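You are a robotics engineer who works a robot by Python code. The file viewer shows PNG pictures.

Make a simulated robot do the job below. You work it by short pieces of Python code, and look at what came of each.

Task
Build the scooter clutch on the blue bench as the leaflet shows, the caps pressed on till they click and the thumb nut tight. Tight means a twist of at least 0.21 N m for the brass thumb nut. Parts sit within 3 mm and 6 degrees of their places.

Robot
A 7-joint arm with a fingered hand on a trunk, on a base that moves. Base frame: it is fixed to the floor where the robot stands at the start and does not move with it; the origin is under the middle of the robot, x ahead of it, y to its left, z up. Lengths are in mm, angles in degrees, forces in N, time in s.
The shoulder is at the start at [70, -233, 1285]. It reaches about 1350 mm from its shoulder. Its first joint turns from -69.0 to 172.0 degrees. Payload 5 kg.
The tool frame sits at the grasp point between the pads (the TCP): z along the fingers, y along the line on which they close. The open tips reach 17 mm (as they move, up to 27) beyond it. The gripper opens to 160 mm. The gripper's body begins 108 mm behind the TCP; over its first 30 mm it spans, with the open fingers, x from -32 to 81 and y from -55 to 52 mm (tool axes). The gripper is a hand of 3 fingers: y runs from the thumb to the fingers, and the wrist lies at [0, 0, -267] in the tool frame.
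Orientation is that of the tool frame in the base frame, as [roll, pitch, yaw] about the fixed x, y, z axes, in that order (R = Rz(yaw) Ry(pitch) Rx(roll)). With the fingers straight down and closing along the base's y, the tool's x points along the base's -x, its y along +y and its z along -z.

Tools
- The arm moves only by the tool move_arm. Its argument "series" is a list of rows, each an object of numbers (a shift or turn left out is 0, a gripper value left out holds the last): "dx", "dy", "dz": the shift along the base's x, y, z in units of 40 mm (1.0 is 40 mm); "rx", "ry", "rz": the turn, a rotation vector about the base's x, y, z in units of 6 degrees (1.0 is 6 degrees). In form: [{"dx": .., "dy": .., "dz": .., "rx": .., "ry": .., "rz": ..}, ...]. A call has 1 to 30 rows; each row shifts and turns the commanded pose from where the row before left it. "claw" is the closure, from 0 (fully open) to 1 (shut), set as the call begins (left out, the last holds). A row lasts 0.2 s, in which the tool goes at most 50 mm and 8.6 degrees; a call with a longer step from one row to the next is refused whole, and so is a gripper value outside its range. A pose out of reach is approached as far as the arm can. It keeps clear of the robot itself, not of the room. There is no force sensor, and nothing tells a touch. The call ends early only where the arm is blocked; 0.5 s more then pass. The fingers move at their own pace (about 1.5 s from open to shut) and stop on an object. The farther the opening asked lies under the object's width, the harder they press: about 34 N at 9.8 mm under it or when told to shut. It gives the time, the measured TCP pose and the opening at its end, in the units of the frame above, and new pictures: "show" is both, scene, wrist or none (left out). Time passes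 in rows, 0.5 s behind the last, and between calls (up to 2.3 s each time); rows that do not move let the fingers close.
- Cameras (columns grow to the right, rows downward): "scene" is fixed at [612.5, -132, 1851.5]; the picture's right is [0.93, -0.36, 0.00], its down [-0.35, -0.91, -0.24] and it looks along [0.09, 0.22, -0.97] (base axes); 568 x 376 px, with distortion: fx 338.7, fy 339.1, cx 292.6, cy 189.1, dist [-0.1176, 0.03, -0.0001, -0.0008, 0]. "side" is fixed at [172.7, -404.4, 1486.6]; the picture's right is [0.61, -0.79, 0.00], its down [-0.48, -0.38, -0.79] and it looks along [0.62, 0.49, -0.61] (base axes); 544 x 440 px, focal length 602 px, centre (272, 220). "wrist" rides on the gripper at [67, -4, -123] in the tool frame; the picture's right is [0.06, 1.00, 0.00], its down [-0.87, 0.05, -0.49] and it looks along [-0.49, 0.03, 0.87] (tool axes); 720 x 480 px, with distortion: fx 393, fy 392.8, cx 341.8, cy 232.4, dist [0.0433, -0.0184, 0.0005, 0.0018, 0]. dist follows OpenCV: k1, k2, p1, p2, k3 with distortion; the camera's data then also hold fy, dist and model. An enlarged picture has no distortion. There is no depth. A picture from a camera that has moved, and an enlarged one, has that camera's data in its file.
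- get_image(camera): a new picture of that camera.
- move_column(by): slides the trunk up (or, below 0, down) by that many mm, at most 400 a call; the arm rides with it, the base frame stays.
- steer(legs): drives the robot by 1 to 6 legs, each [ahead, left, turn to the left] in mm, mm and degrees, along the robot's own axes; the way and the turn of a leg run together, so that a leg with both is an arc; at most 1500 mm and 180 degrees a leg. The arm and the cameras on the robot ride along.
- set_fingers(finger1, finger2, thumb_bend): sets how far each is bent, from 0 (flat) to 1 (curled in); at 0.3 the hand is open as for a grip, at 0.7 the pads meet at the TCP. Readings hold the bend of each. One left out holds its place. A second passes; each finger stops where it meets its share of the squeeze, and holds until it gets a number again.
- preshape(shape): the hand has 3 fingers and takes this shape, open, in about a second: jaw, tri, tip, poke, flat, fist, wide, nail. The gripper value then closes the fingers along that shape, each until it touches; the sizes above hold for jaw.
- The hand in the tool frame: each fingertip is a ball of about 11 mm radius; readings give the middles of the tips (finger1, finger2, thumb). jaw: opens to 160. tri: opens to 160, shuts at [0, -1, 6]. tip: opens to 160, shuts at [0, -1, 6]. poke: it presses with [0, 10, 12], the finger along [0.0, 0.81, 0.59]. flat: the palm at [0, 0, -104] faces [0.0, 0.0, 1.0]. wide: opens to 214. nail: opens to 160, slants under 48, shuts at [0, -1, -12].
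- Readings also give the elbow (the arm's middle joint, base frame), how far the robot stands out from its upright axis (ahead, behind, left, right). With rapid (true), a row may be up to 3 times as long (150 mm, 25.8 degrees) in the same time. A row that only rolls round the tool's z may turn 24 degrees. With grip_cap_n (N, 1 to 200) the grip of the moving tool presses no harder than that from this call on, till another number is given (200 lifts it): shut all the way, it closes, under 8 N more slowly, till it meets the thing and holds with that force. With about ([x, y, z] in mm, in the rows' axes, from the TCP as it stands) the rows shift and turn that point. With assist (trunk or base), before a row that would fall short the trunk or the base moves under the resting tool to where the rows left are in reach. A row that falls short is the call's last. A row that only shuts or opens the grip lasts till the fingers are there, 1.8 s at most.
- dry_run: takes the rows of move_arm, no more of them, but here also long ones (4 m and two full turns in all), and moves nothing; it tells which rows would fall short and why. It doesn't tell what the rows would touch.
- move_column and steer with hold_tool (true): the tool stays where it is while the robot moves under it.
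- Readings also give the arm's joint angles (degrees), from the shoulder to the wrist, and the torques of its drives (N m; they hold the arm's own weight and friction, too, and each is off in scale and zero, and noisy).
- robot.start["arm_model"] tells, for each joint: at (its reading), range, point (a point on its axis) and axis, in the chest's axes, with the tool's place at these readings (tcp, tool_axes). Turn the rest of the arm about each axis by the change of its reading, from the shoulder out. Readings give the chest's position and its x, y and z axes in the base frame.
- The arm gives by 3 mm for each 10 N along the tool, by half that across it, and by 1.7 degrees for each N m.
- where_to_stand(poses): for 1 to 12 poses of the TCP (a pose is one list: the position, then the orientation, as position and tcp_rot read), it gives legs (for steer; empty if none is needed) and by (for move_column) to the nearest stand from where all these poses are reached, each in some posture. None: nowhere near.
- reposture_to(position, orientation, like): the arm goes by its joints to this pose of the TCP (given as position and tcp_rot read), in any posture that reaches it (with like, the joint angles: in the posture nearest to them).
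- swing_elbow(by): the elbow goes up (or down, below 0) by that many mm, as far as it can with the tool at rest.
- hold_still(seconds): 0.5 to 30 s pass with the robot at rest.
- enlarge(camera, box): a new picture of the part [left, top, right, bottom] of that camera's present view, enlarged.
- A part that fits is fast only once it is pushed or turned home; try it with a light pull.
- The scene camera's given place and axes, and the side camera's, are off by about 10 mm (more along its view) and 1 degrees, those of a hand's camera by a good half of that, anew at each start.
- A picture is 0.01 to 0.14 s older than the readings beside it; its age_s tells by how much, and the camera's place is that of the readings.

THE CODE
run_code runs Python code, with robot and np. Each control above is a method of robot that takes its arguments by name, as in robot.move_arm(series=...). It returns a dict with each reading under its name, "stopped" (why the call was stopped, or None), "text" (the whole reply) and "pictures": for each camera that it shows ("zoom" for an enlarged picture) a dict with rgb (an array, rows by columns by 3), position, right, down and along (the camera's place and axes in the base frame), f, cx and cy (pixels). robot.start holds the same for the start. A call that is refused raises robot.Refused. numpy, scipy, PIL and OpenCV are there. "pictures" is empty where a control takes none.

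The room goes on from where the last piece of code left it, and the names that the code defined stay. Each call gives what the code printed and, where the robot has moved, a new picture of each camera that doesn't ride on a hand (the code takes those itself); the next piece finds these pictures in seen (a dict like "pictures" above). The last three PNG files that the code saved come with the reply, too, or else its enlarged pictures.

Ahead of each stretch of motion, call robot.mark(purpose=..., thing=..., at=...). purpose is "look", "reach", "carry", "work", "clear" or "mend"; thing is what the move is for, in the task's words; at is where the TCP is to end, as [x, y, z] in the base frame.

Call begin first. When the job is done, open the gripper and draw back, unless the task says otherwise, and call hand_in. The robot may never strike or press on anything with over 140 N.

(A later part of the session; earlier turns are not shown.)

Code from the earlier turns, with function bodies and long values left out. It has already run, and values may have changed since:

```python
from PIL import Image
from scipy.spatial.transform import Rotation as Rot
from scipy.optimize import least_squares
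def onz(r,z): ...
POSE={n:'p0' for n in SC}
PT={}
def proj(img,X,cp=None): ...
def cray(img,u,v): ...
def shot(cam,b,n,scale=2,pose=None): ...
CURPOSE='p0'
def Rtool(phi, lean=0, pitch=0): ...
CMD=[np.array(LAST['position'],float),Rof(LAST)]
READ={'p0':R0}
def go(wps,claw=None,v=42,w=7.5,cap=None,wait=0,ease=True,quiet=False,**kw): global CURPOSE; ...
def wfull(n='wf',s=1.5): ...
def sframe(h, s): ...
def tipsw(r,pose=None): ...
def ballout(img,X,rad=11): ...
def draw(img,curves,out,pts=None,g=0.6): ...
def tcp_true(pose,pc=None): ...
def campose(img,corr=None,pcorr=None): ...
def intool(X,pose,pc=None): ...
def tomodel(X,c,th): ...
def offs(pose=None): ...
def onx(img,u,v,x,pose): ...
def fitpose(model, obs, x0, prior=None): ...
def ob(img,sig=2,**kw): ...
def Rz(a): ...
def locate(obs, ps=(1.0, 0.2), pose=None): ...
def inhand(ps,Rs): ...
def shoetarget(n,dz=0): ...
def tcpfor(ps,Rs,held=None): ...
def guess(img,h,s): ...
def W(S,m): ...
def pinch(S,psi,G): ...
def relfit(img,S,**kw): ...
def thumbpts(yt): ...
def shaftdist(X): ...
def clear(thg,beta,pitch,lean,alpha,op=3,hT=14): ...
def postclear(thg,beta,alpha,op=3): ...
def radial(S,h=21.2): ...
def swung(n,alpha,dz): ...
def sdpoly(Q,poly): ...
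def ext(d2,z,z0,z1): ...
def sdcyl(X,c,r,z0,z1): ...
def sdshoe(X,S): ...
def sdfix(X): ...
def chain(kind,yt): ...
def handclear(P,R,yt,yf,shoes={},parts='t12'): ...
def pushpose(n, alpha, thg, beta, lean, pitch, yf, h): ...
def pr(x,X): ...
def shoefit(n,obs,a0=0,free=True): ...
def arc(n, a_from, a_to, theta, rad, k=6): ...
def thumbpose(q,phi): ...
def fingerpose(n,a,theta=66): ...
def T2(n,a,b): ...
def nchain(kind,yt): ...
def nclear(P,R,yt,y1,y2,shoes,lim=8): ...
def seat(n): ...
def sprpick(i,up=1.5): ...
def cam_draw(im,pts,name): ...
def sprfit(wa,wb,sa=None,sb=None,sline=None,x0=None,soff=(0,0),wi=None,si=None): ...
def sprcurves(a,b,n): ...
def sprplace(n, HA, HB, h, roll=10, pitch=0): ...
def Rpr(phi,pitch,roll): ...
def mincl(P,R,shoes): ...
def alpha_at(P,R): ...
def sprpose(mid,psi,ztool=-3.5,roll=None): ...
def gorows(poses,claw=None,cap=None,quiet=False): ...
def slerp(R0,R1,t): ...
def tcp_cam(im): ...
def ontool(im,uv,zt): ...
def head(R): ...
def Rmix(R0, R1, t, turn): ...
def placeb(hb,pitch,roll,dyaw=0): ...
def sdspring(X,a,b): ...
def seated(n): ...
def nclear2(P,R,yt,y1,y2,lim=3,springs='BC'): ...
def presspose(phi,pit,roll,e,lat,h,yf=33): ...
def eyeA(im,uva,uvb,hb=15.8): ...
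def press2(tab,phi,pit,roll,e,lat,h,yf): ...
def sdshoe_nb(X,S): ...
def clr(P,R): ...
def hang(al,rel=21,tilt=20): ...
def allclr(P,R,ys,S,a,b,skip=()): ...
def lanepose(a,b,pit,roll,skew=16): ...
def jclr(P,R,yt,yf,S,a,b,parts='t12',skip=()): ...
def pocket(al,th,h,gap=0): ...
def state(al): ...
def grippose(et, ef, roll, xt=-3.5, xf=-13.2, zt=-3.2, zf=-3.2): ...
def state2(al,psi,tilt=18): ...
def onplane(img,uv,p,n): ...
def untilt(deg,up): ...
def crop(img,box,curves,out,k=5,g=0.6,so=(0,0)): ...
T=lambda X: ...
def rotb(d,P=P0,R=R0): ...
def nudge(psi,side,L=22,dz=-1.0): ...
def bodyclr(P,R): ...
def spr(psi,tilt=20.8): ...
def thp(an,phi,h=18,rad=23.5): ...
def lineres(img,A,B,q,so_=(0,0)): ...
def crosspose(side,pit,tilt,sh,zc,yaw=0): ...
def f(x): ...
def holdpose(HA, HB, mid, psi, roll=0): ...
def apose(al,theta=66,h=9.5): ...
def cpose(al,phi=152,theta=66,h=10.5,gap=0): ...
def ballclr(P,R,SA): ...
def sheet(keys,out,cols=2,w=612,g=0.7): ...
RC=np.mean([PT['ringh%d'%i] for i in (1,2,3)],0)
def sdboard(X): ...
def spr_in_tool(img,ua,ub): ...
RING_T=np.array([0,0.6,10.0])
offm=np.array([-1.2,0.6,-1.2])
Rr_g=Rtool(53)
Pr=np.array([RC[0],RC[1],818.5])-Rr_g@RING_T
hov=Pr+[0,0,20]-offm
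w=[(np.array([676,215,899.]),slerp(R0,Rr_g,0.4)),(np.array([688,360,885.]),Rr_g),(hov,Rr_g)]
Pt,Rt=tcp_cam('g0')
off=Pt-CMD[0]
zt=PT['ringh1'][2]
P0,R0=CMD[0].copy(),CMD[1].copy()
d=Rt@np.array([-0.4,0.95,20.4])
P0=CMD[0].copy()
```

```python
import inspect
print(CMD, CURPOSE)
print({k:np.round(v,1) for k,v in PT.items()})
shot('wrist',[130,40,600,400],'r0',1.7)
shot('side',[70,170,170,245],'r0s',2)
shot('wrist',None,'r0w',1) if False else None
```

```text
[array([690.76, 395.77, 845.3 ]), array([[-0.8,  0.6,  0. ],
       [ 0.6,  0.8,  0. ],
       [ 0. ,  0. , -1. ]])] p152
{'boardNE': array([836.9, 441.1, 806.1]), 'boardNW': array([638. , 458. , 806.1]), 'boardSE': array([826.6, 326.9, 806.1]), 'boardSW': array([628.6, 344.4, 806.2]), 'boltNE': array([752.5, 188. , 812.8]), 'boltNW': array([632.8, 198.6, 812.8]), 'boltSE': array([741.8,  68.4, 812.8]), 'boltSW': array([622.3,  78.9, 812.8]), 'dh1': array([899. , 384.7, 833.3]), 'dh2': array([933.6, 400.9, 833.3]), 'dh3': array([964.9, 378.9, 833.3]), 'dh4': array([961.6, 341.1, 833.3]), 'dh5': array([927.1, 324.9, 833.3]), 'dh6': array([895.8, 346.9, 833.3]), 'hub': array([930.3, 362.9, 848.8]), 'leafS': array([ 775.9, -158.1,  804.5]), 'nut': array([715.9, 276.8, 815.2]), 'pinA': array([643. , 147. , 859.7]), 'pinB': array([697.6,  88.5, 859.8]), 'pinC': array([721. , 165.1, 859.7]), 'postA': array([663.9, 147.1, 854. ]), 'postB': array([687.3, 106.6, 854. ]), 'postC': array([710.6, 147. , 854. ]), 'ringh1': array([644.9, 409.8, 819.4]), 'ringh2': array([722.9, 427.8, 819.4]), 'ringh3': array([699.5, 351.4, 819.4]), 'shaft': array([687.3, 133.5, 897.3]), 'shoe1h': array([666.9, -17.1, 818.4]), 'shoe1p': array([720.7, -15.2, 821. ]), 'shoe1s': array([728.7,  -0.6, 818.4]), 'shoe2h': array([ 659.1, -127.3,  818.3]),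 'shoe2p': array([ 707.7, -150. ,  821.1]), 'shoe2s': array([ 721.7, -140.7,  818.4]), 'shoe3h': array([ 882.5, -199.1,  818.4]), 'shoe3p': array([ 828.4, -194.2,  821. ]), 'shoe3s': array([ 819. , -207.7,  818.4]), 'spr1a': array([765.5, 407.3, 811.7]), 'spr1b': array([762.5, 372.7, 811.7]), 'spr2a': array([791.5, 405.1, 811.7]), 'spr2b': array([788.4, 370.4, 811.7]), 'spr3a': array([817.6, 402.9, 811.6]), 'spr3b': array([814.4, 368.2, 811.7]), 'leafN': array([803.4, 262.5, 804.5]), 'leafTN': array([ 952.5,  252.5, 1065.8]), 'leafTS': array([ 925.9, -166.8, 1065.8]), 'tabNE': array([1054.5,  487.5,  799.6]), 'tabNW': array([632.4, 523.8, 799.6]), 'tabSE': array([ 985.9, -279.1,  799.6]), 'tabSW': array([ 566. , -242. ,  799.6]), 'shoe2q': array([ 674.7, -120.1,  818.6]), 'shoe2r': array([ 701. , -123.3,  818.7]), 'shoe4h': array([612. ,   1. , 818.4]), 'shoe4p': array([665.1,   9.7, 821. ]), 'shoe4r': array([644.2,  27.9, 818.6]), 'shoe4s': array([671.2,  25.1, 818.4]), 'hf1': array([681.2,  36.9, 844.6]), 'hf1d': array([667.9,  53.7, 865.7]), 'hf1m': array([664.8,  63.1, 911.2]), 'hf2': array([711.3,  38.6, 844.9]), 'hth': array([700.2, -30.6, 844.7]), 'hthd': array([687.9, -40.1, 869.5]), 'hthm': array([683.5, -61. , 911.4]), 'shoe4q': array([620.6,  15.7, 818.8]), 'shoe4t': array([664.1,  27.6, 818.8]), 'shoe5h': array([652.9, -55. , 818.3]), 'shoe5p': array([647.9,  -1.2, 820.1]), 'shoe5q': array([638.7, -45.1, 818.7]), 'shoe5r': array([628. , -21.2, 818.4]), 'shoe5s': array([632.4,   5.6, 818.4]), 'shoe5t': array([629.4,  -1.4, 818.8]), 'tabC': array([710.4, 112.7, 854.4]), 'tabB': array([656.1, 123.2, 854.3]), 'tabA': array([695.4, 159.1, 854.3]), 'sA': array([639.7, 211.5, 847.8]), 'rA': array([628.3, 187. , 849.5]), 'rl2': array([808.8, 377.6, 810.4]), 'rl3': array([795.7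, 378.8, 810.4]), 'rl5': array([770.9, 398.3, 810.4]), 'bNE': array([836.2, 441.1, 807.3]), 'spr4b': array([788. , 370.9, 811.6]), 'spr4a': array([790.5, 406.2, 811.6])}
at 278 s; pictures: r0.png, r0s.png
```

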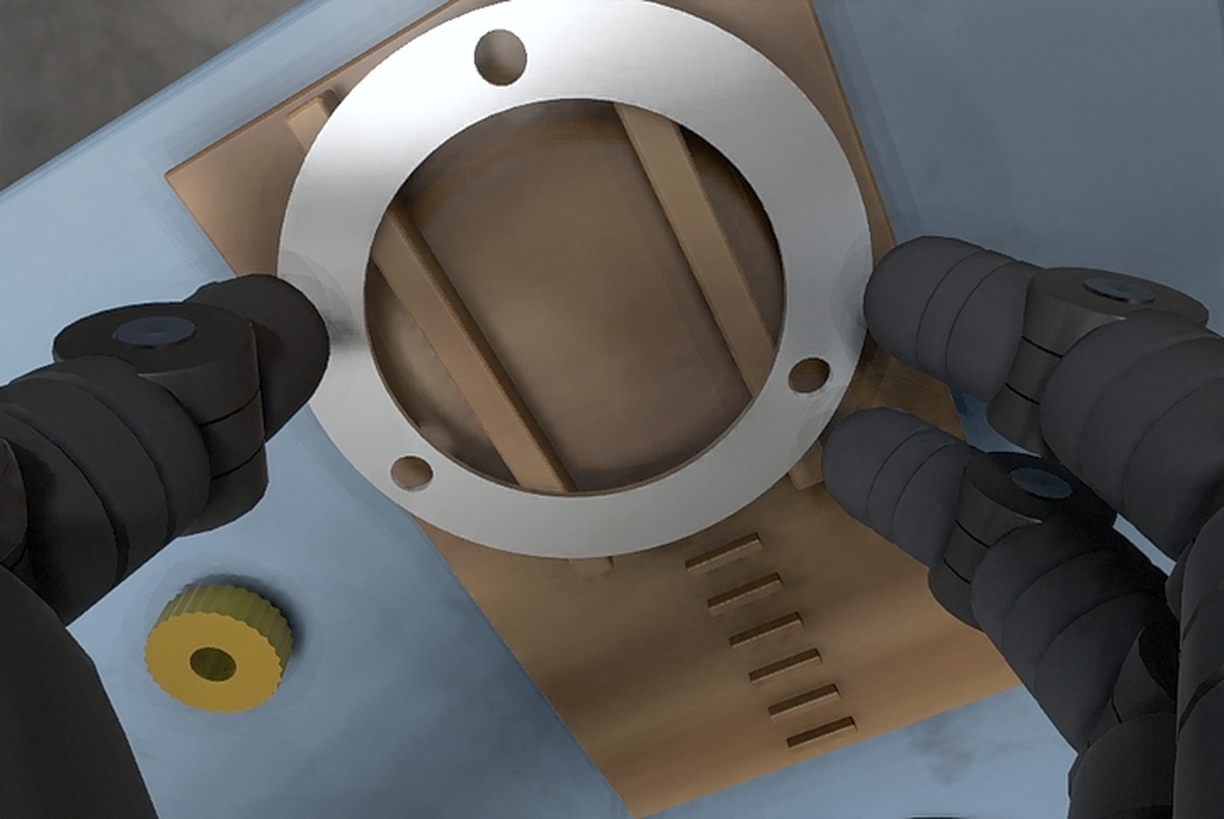

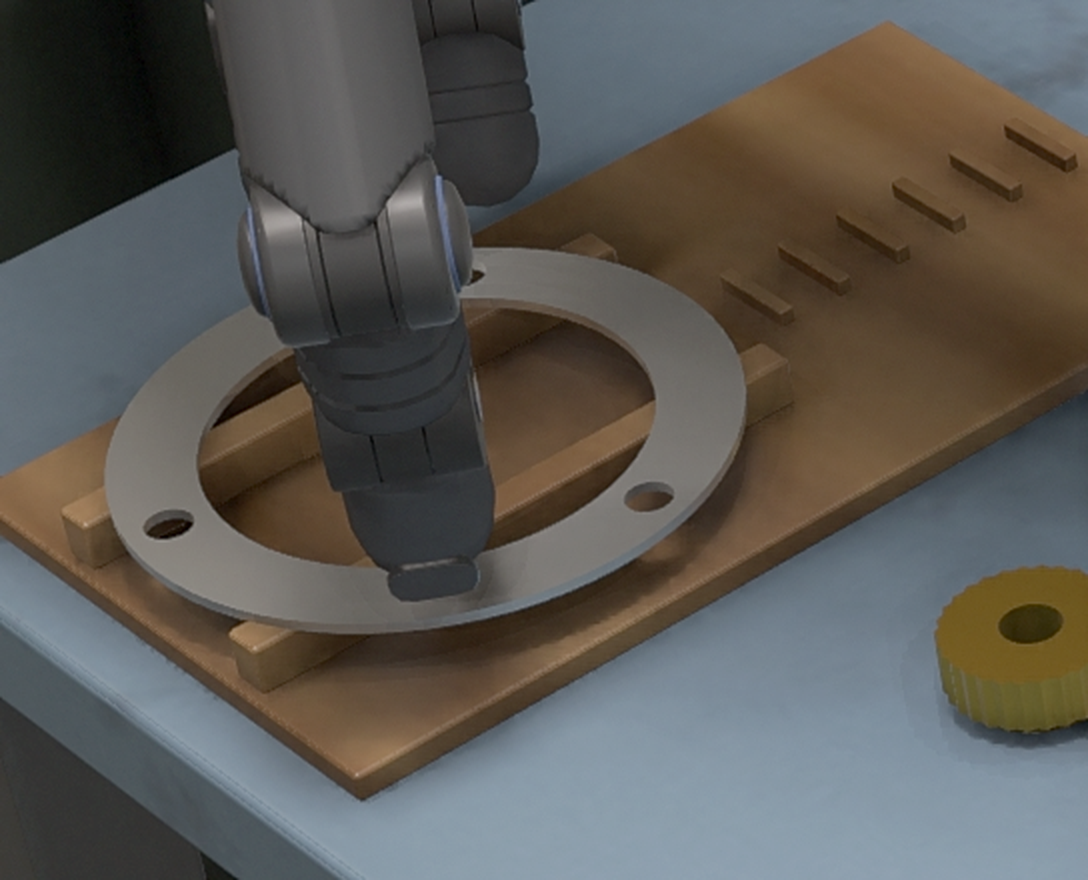

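View g3.png

```text
The path g3.png is not an absolute path, it should start with `/`. Maybe you meant /g3.png?
```

```python
import os
print(os.getcwd())
im=Image.open('g3.png'); im.save('v1.png')
im=Image.open('g0.png'); im.save('v2.png')
im=Image.open('g2.png'); im.save('v3.png')
```

```text
/workdir/runs/start0
at 278 s; pictures: v1.png, v2.png, v3.png
```

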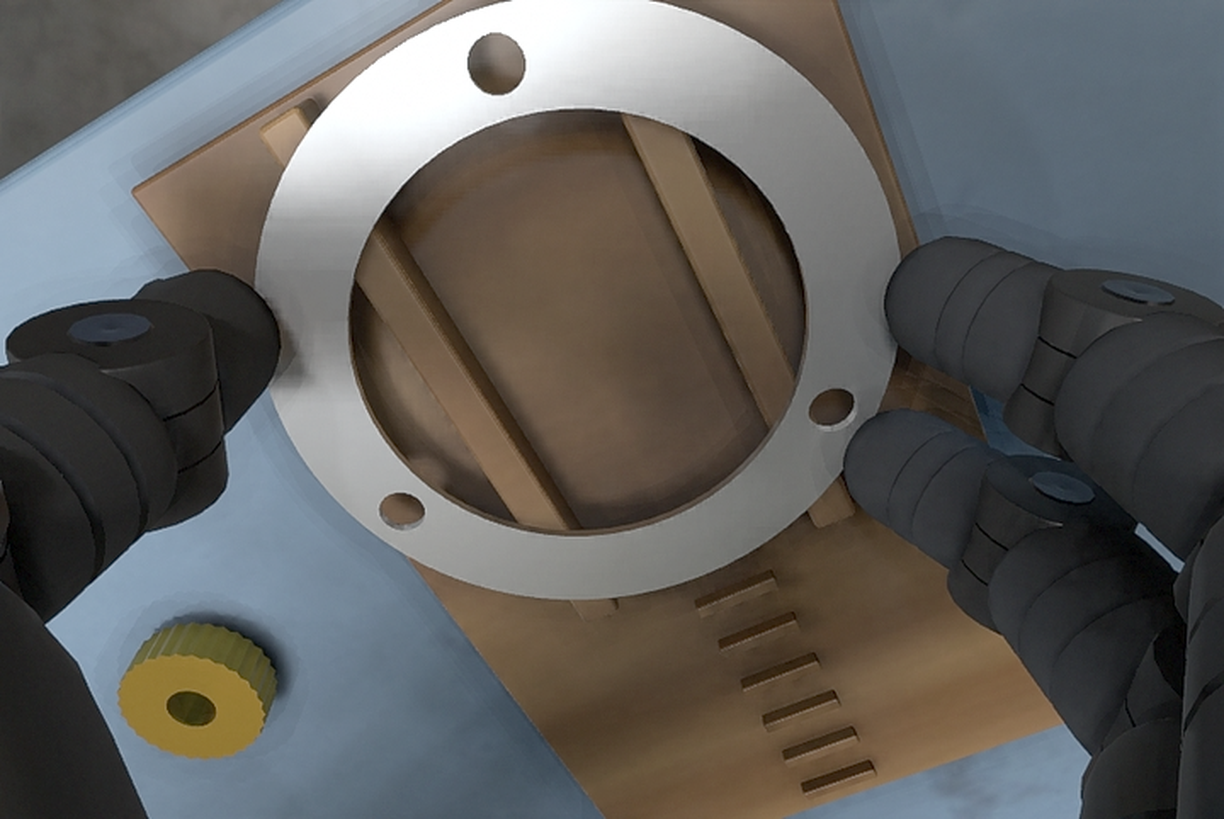

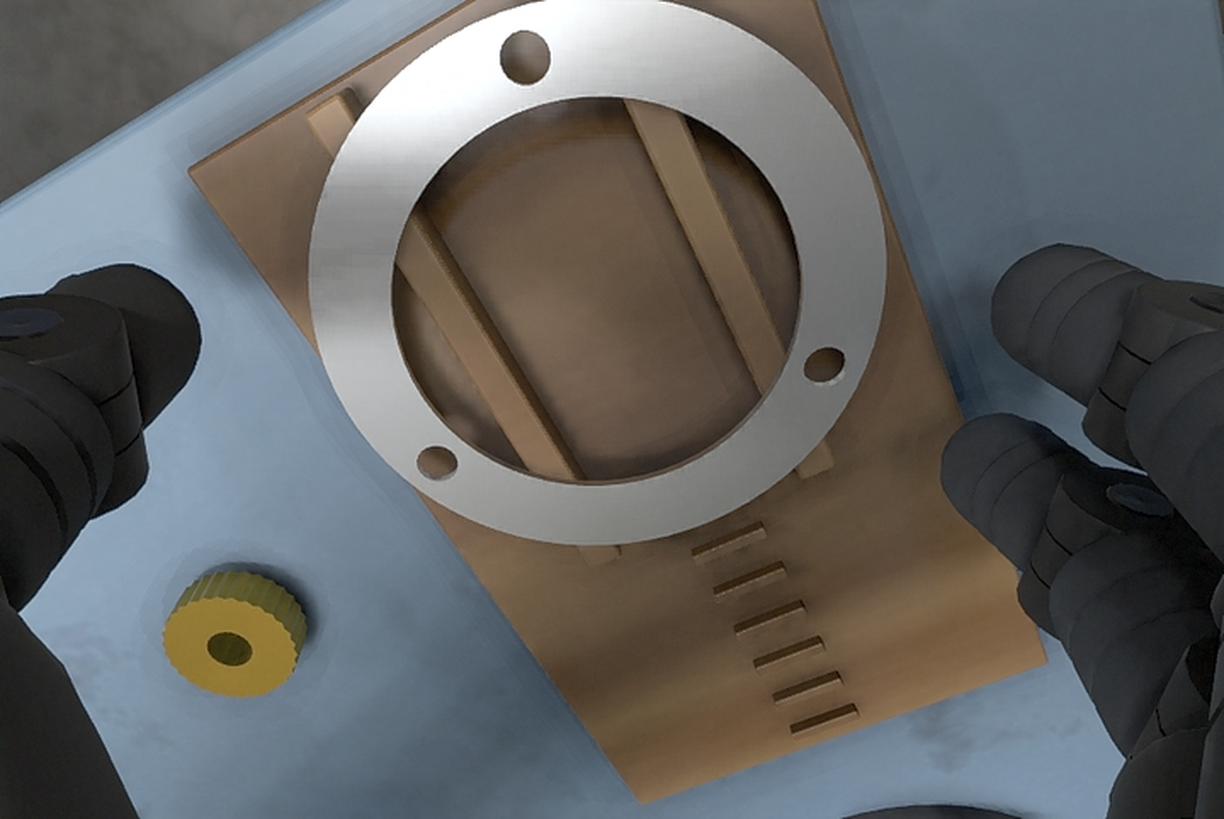

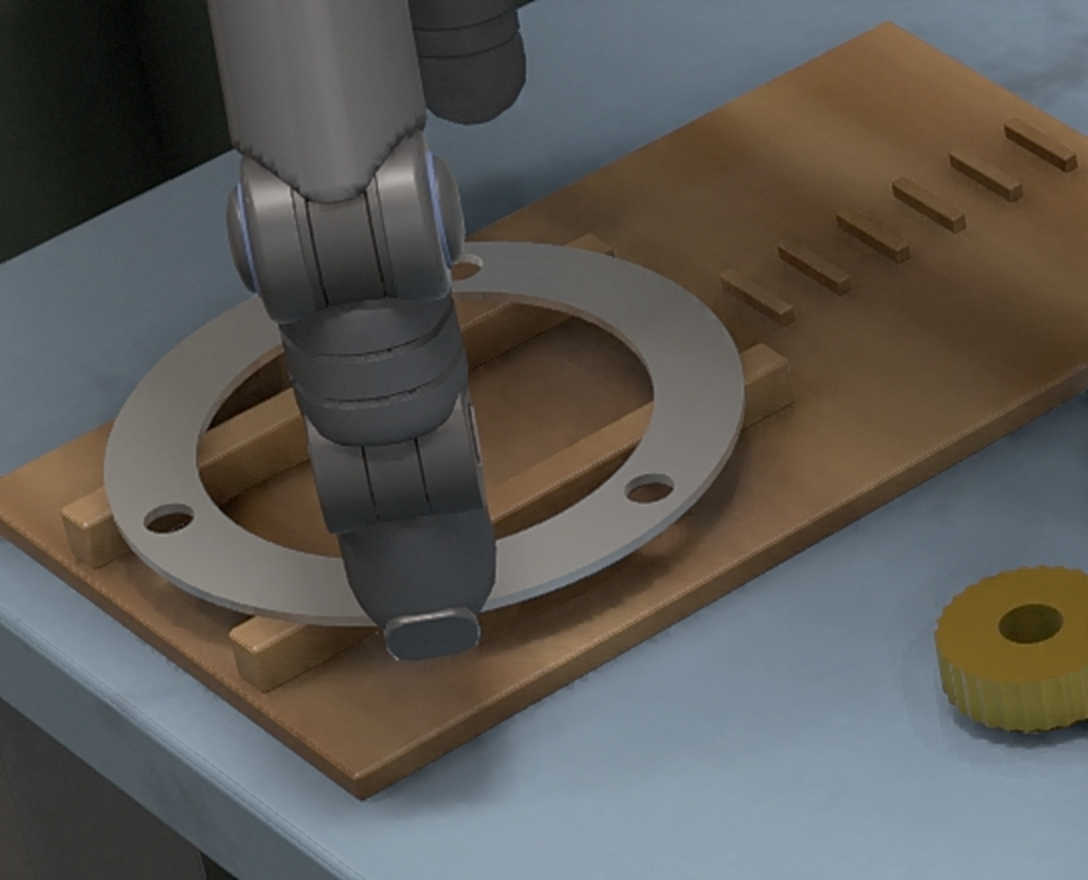

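```python
HR=46.2; HA=[163,43,283]
def ringfit(im,uv,free=False):
    P,R=tcp_cam(im)
    def X(x):
        Rr_=Rot.from_rotvec([x[4],x[5],0],degrees=True).as_matrix() if free else np.eye(3)
        return [x[:3]+Rr_@np.array([HR*np.cos(np.radians(a+x[3])),HR*np.sin(np.radians(a+x[3])),0]) for a in HA]
    def f(x): return np.concatenate([proj(im,p)-q for p,q in zip(X(x),uv)])
    s=least_squares(f,np.array([P[0],P[1],P[2]-10,0]+([0,0] if free else [])))
    print(im,'ring',s.x,'res',s.fun,'in tool',R.T@(s.x[:3]-P),'tcp',P)
    return s.x
x3=ringfit('g3',[(496,64),(831,408),(402,511)])
x4=ringfit('r0',[(500,58),(809,376),(412,472)])
x0=ringfit('g0',[(525,57),(824,366),(437,463)])
def tips(im):
    P,R=tcp_cam(im); o,_=campose(im); cs=[]
    for t,rr in zip(READ[POSE[im]]['fingertips'],(10.5,10.5,11.5)):
        c=P+R@np.array(t); d=(c-o)/np.linalg.norm(c-o); a=np.cross(d,[0,1,0]); a/=np.linalg.norm(a); b=np.cross(d,a)
        cs.append(np.array([c+rr*(a*np.cos(q)+b*np.sin(q)) for q in np.linspace(0,6.283,50)]))
    return cs
def cc(c,r): return np.array([[c[0]+r*np.cos(q),c[1]+r*np.sin(q),c[2]] for q in np.linspace(0,6.283,90)])
draw('g3',tips('g3')+[cc(x3,54),cc(x3,39.5)],'v1.png')
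```

```text
g3 ring [687.87 394.27 819.23  -0.49] res [-0.4   0.31  0.58  0.36 -0.09 -0.78] in tool [ 0.46 -2.4  10.42] tcp [689.71 395.89 829.65]
r0 ring [688.34 394.72 819.2   -0.45] res [-0.05 -0.16 -0.15  0.15  0.22  0.04] in tool [-0.35 -2.65 25.45] tcp [689.73 396.99 844.65]
g0 ring [689.13 396.32 819.27  -0.06] res [-0.29  0.36  0.57  0.17 -0.24 -0.64] in tool [-0.46  1.54 30.09] tcp [687.94 395.41 849.37]
at 278 s; pictures: v1.png
```

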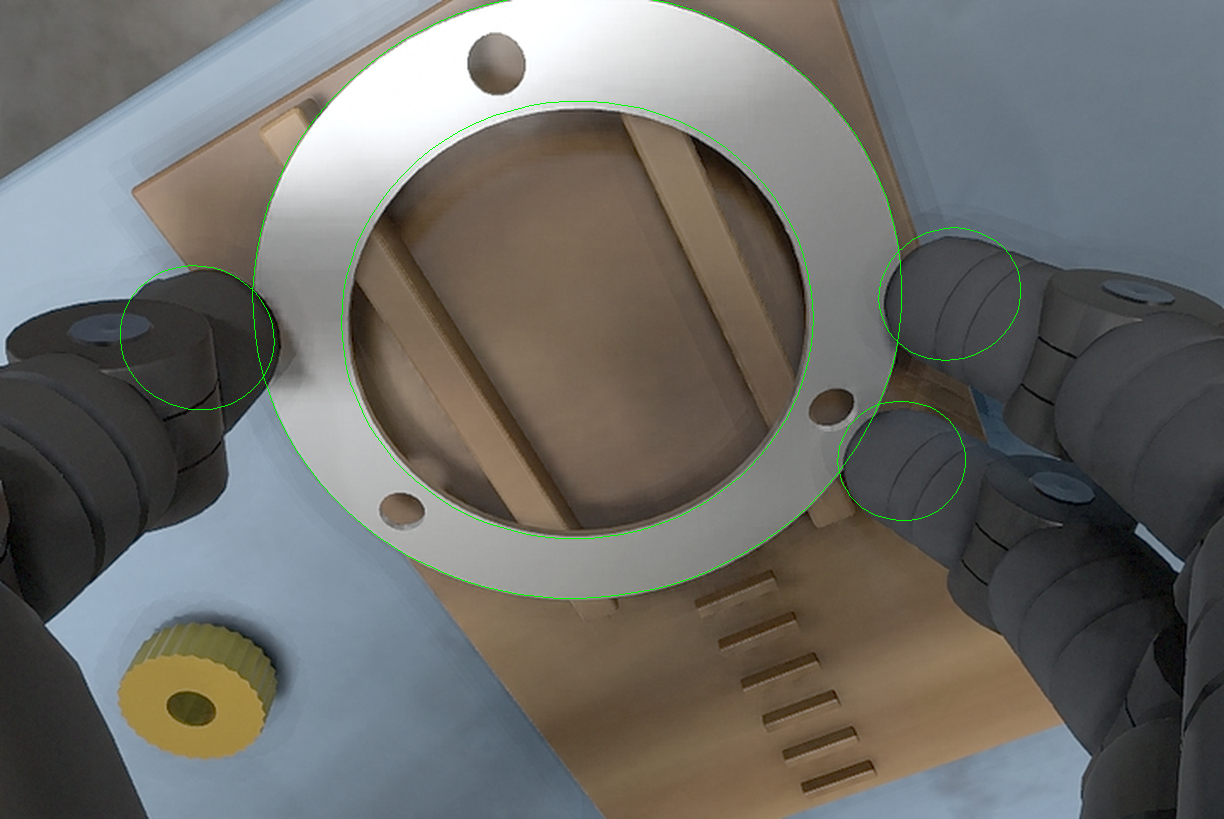

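```python
RC=np.array([688.35,394.72,819.2])
R=Rtool(53)
Pt=np.array([RC[0],RC[1],825.2])-R@np.array([0,0.85,0])
Pc=Pt+np.array([1.1,-1.0,0.8])
print(Pt,Pc)
robot.mark(purpose='mend',thing='ring',at=[float(v) for v in Pt])
p0=CMD[0].copy()
poses=[(np.array([*(p0[:2]+(Pc[:2]-p0[:2])*t),z]),R) for t,z in ((.4,845.3),(.8,844),(1,840),(1,833),(1,828),(1,Pc[2]))]
gorows(poses,claw=1-120/160)
shot('wrist',[130,40,600,400],'r1',1.7)
shot('side',[70,170,170,245],'r1s',2)
```

```text
[687.84 394.04 825.2 ] [688.94 393.04 826.  ]
t 279.2 pos [687.2, 394.5, 824.2] rot [180.0, -0.2, 142.9] gap 117.9 stopped None
 q [86.7, 5.9, -111.3, 103.3, -69.7, -8.1, 141.4] tau [50.7, -0.95, 17.07, -2.91, 0.18, 0.24, -0.02]
 tips [[15.2, 69.6, 5.6], [-15.4, 68.8, 6.0], [0.4, -72.2, 4.7]] bend [0.4, 0.4, 0.41] elbow [776.7, 10.3, 1340.7]
  p153 read-cmd [-1.74  1.46 -1.8 ] [ 0.12  0.16 -0.1 ]
at 279 s; pictures: scene, side, r1.png, r1s.png
```

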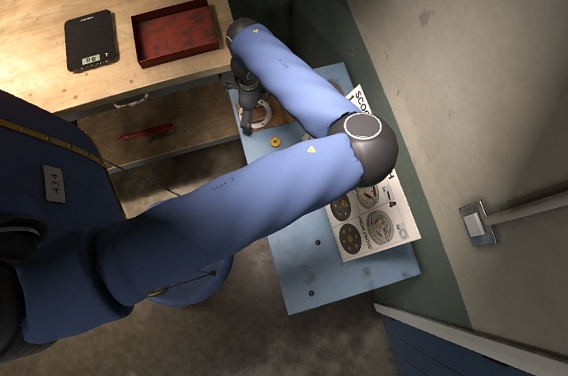

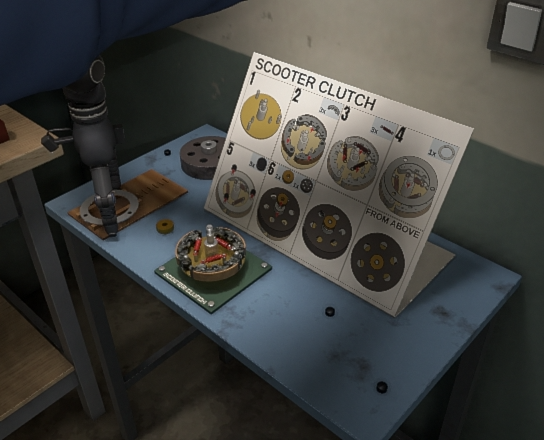

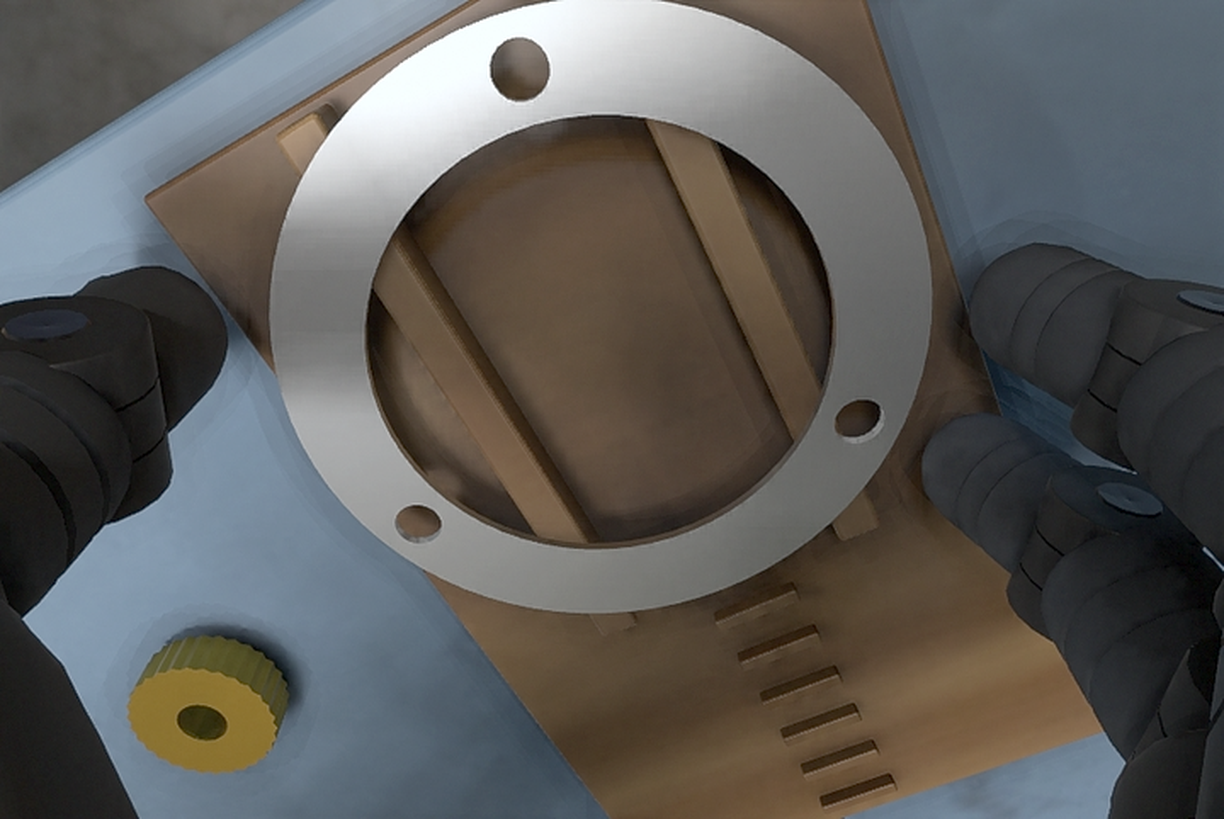

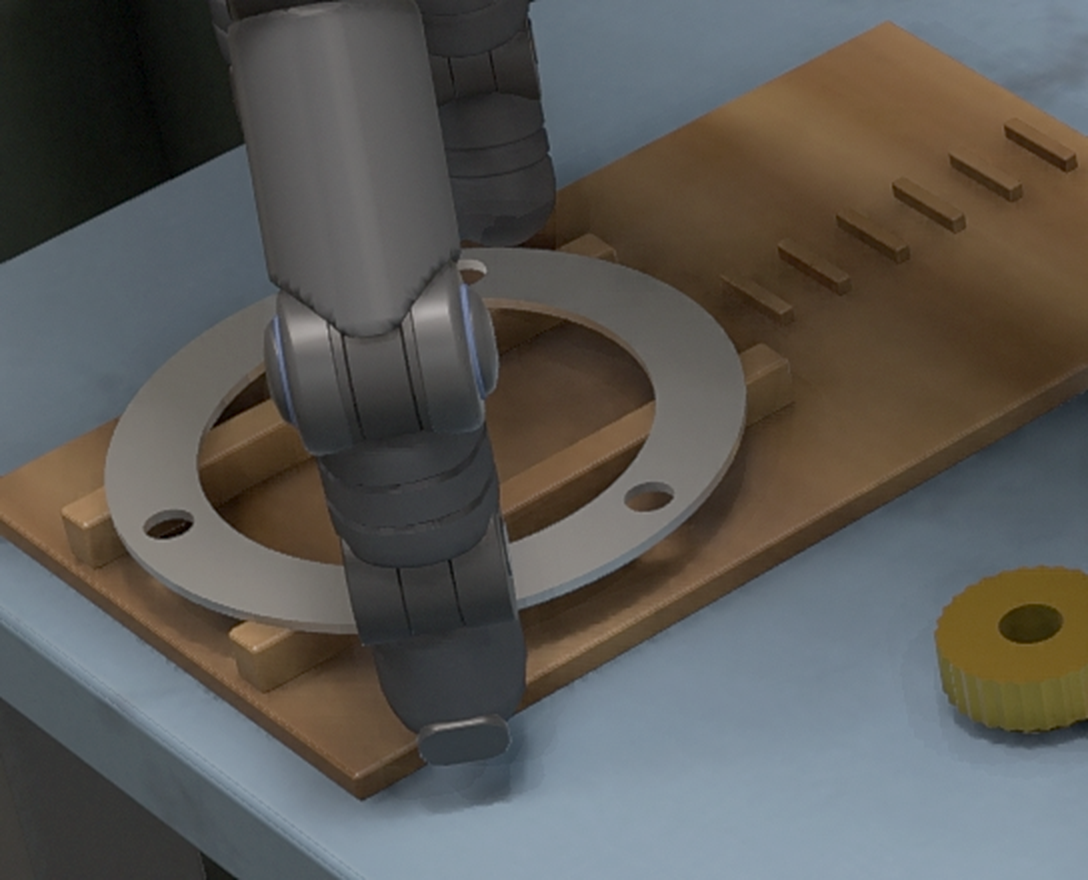

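```python
x=ringfit('r1',[(520,69),(858,421),(418,524)])
```

```text
r1 ring [687.56 395.05 819.24  -0.57] res [-0.12  0.31  0.43 -0.   -0.29 -0.4 ] in tool [0.69 1.17 6.31] tcp [687.43 393.68 825.55]
at 279 s; pictures: none, as the robot has not moved
```

```python
gorows([tuple(CMD)]*2,claw=1-92/160,cap=12)
shot('wrist',[130,40,600,400],'r2',1.7)
shot('side',[70,170,170,245],'r2s',2)
```

```text
t 280.5 pos [687.7, 395.0, 825.1] rot [-179.9, -0.2, 142.9] gap 96.1 stopped None
 q [86.8, 5.9, -111.2, 103.2, -69.8, -8.0, 141.3] tau [49.37, -1.64, 16.89, -3.16, -0.08, 0.55, 0.05]
 tips [[15.0, 57.5, 6.4], [-15.2, 57.0, 5.7], [-0.4, -63.1, 5.0]] bend [0.47, 0.47, 0.45] elbow [776.1, 10.9, 1340.9]
  p154 read-cmd [-1.24  1.96 -0.9 ] [ 0.04  0.22 -0.1 ]
at 281 s; pictures: scene, side, r2.png, r2s.png
```

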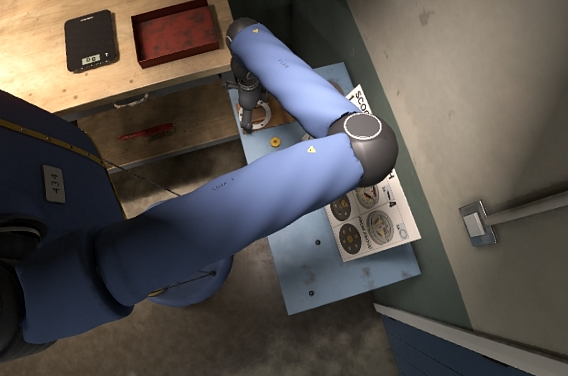

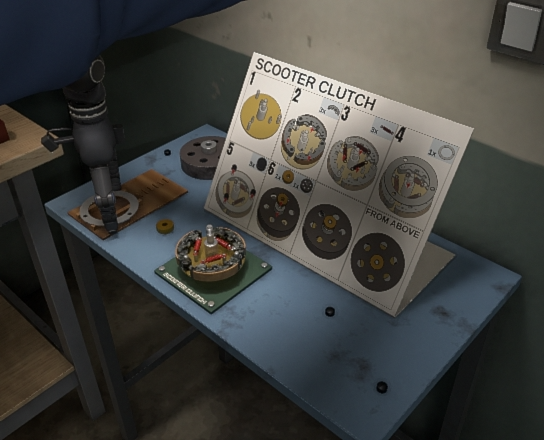

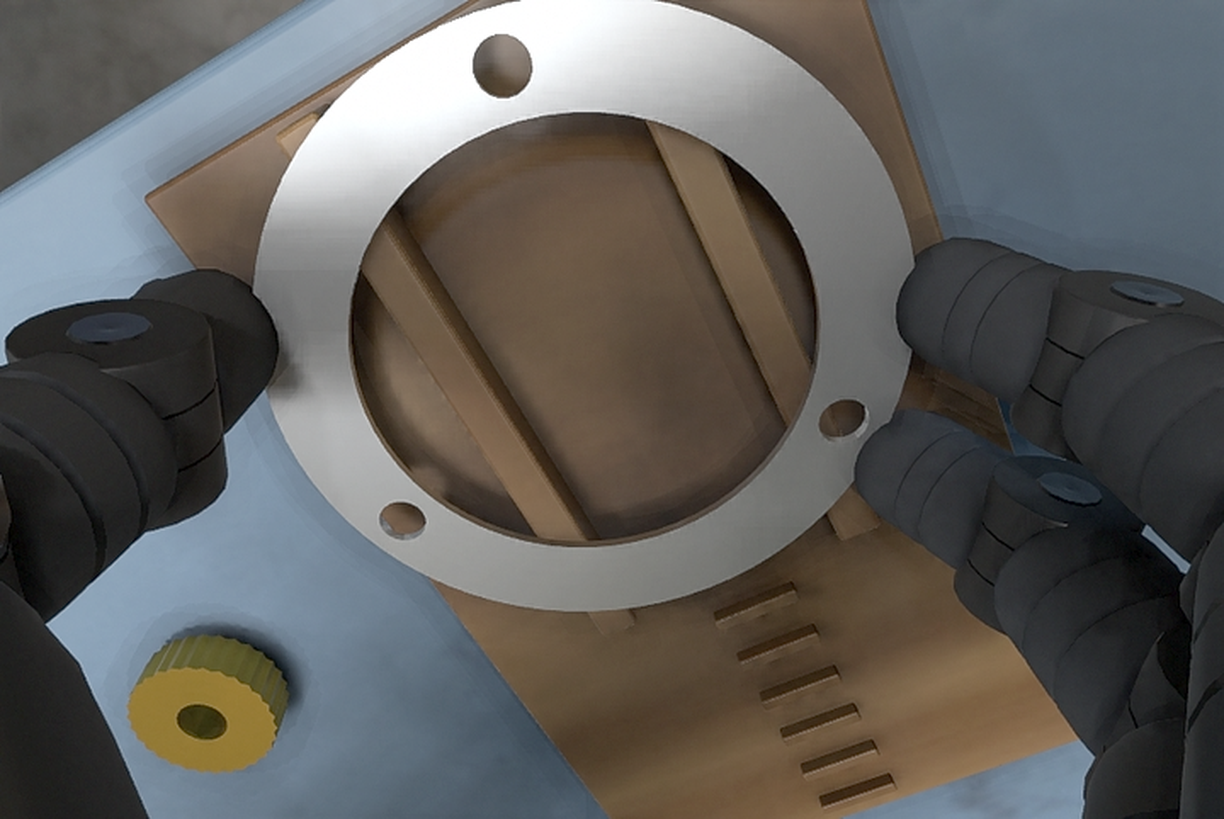

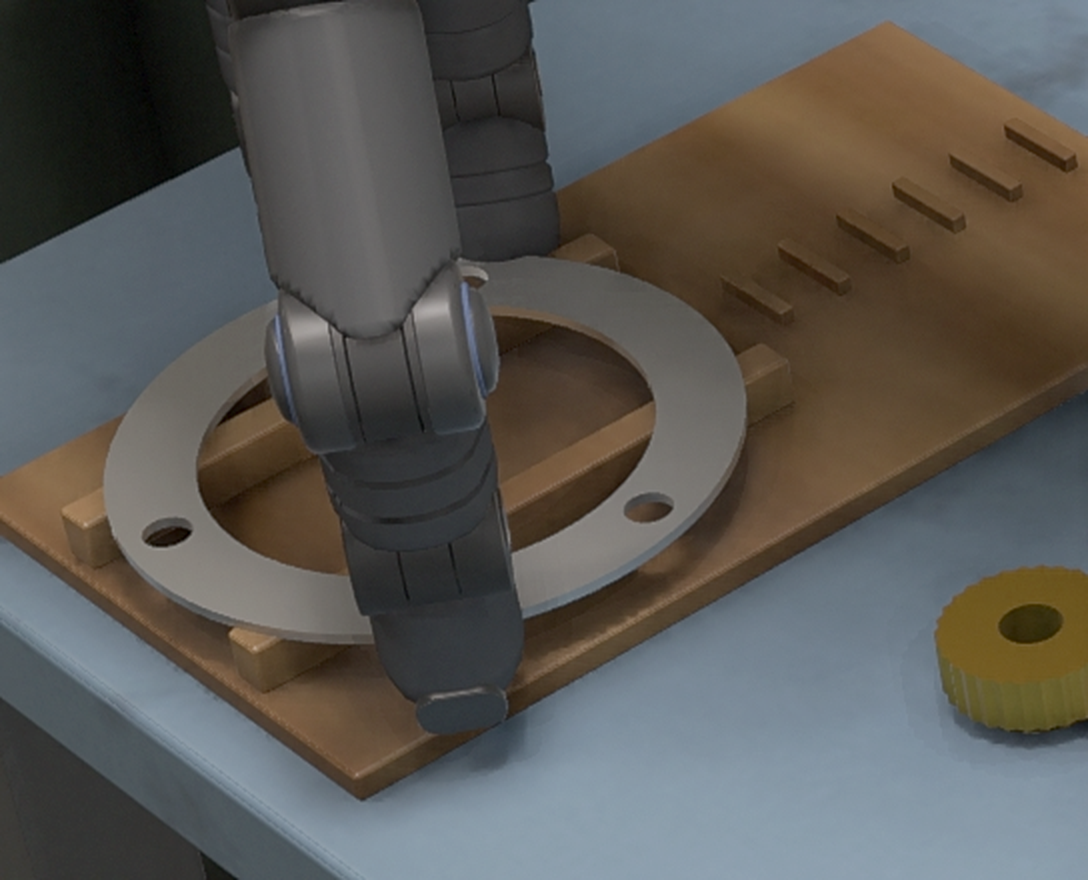

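```python
x=ringfit('r2',[(502,66),(843,420),(402,520)])
robot.mark(purpose='carry',thing='ring',at=[687.0,133.5,866.0])
p0=CMD[0].copy()
gorows([(p0+[0,0,dz],CMD[1]) for dz in (3,9,15)])
shot('wrist',[130,40,600,400],'r3',1.7)
shot('side',[70,170,170,245],'r3s',2)
```

```text
r2 ring [685.29 391.72 819.08  -0.9 ] res [ 0.16 -0.26 -0.38 -0.06  0.21  0.4 ] in tool [ 0.95 -1.85  6.57] tcp [687.2  392.62 825.65]
t 281.6 pos [686.8, 393.7, 840.0] rot [180.0, -0.2, 142.9] gap 75.6 stopped None
 q [87.6, 6.1, -110.4, 104.1, -70.6, -7.4, 142.0] tau [50.49, -1.5, 17.18, -3.41, 0.06, 0.41, 0.01]
 tips [[15.0, 46.0, 5.5], [-15.2, 45.0, 6.2], [0.3, -51.7, 5.5]] bend [0.52, 0.53, 0.5] elbow [776.7, 8.3, 1349.6]
  p155 read-cmd [-2.14  0.66 -1.  ] [ 0.12  0.16 -0.1 ]
at 282 s; pictures: scene, side, r3.png, r3s.png
```

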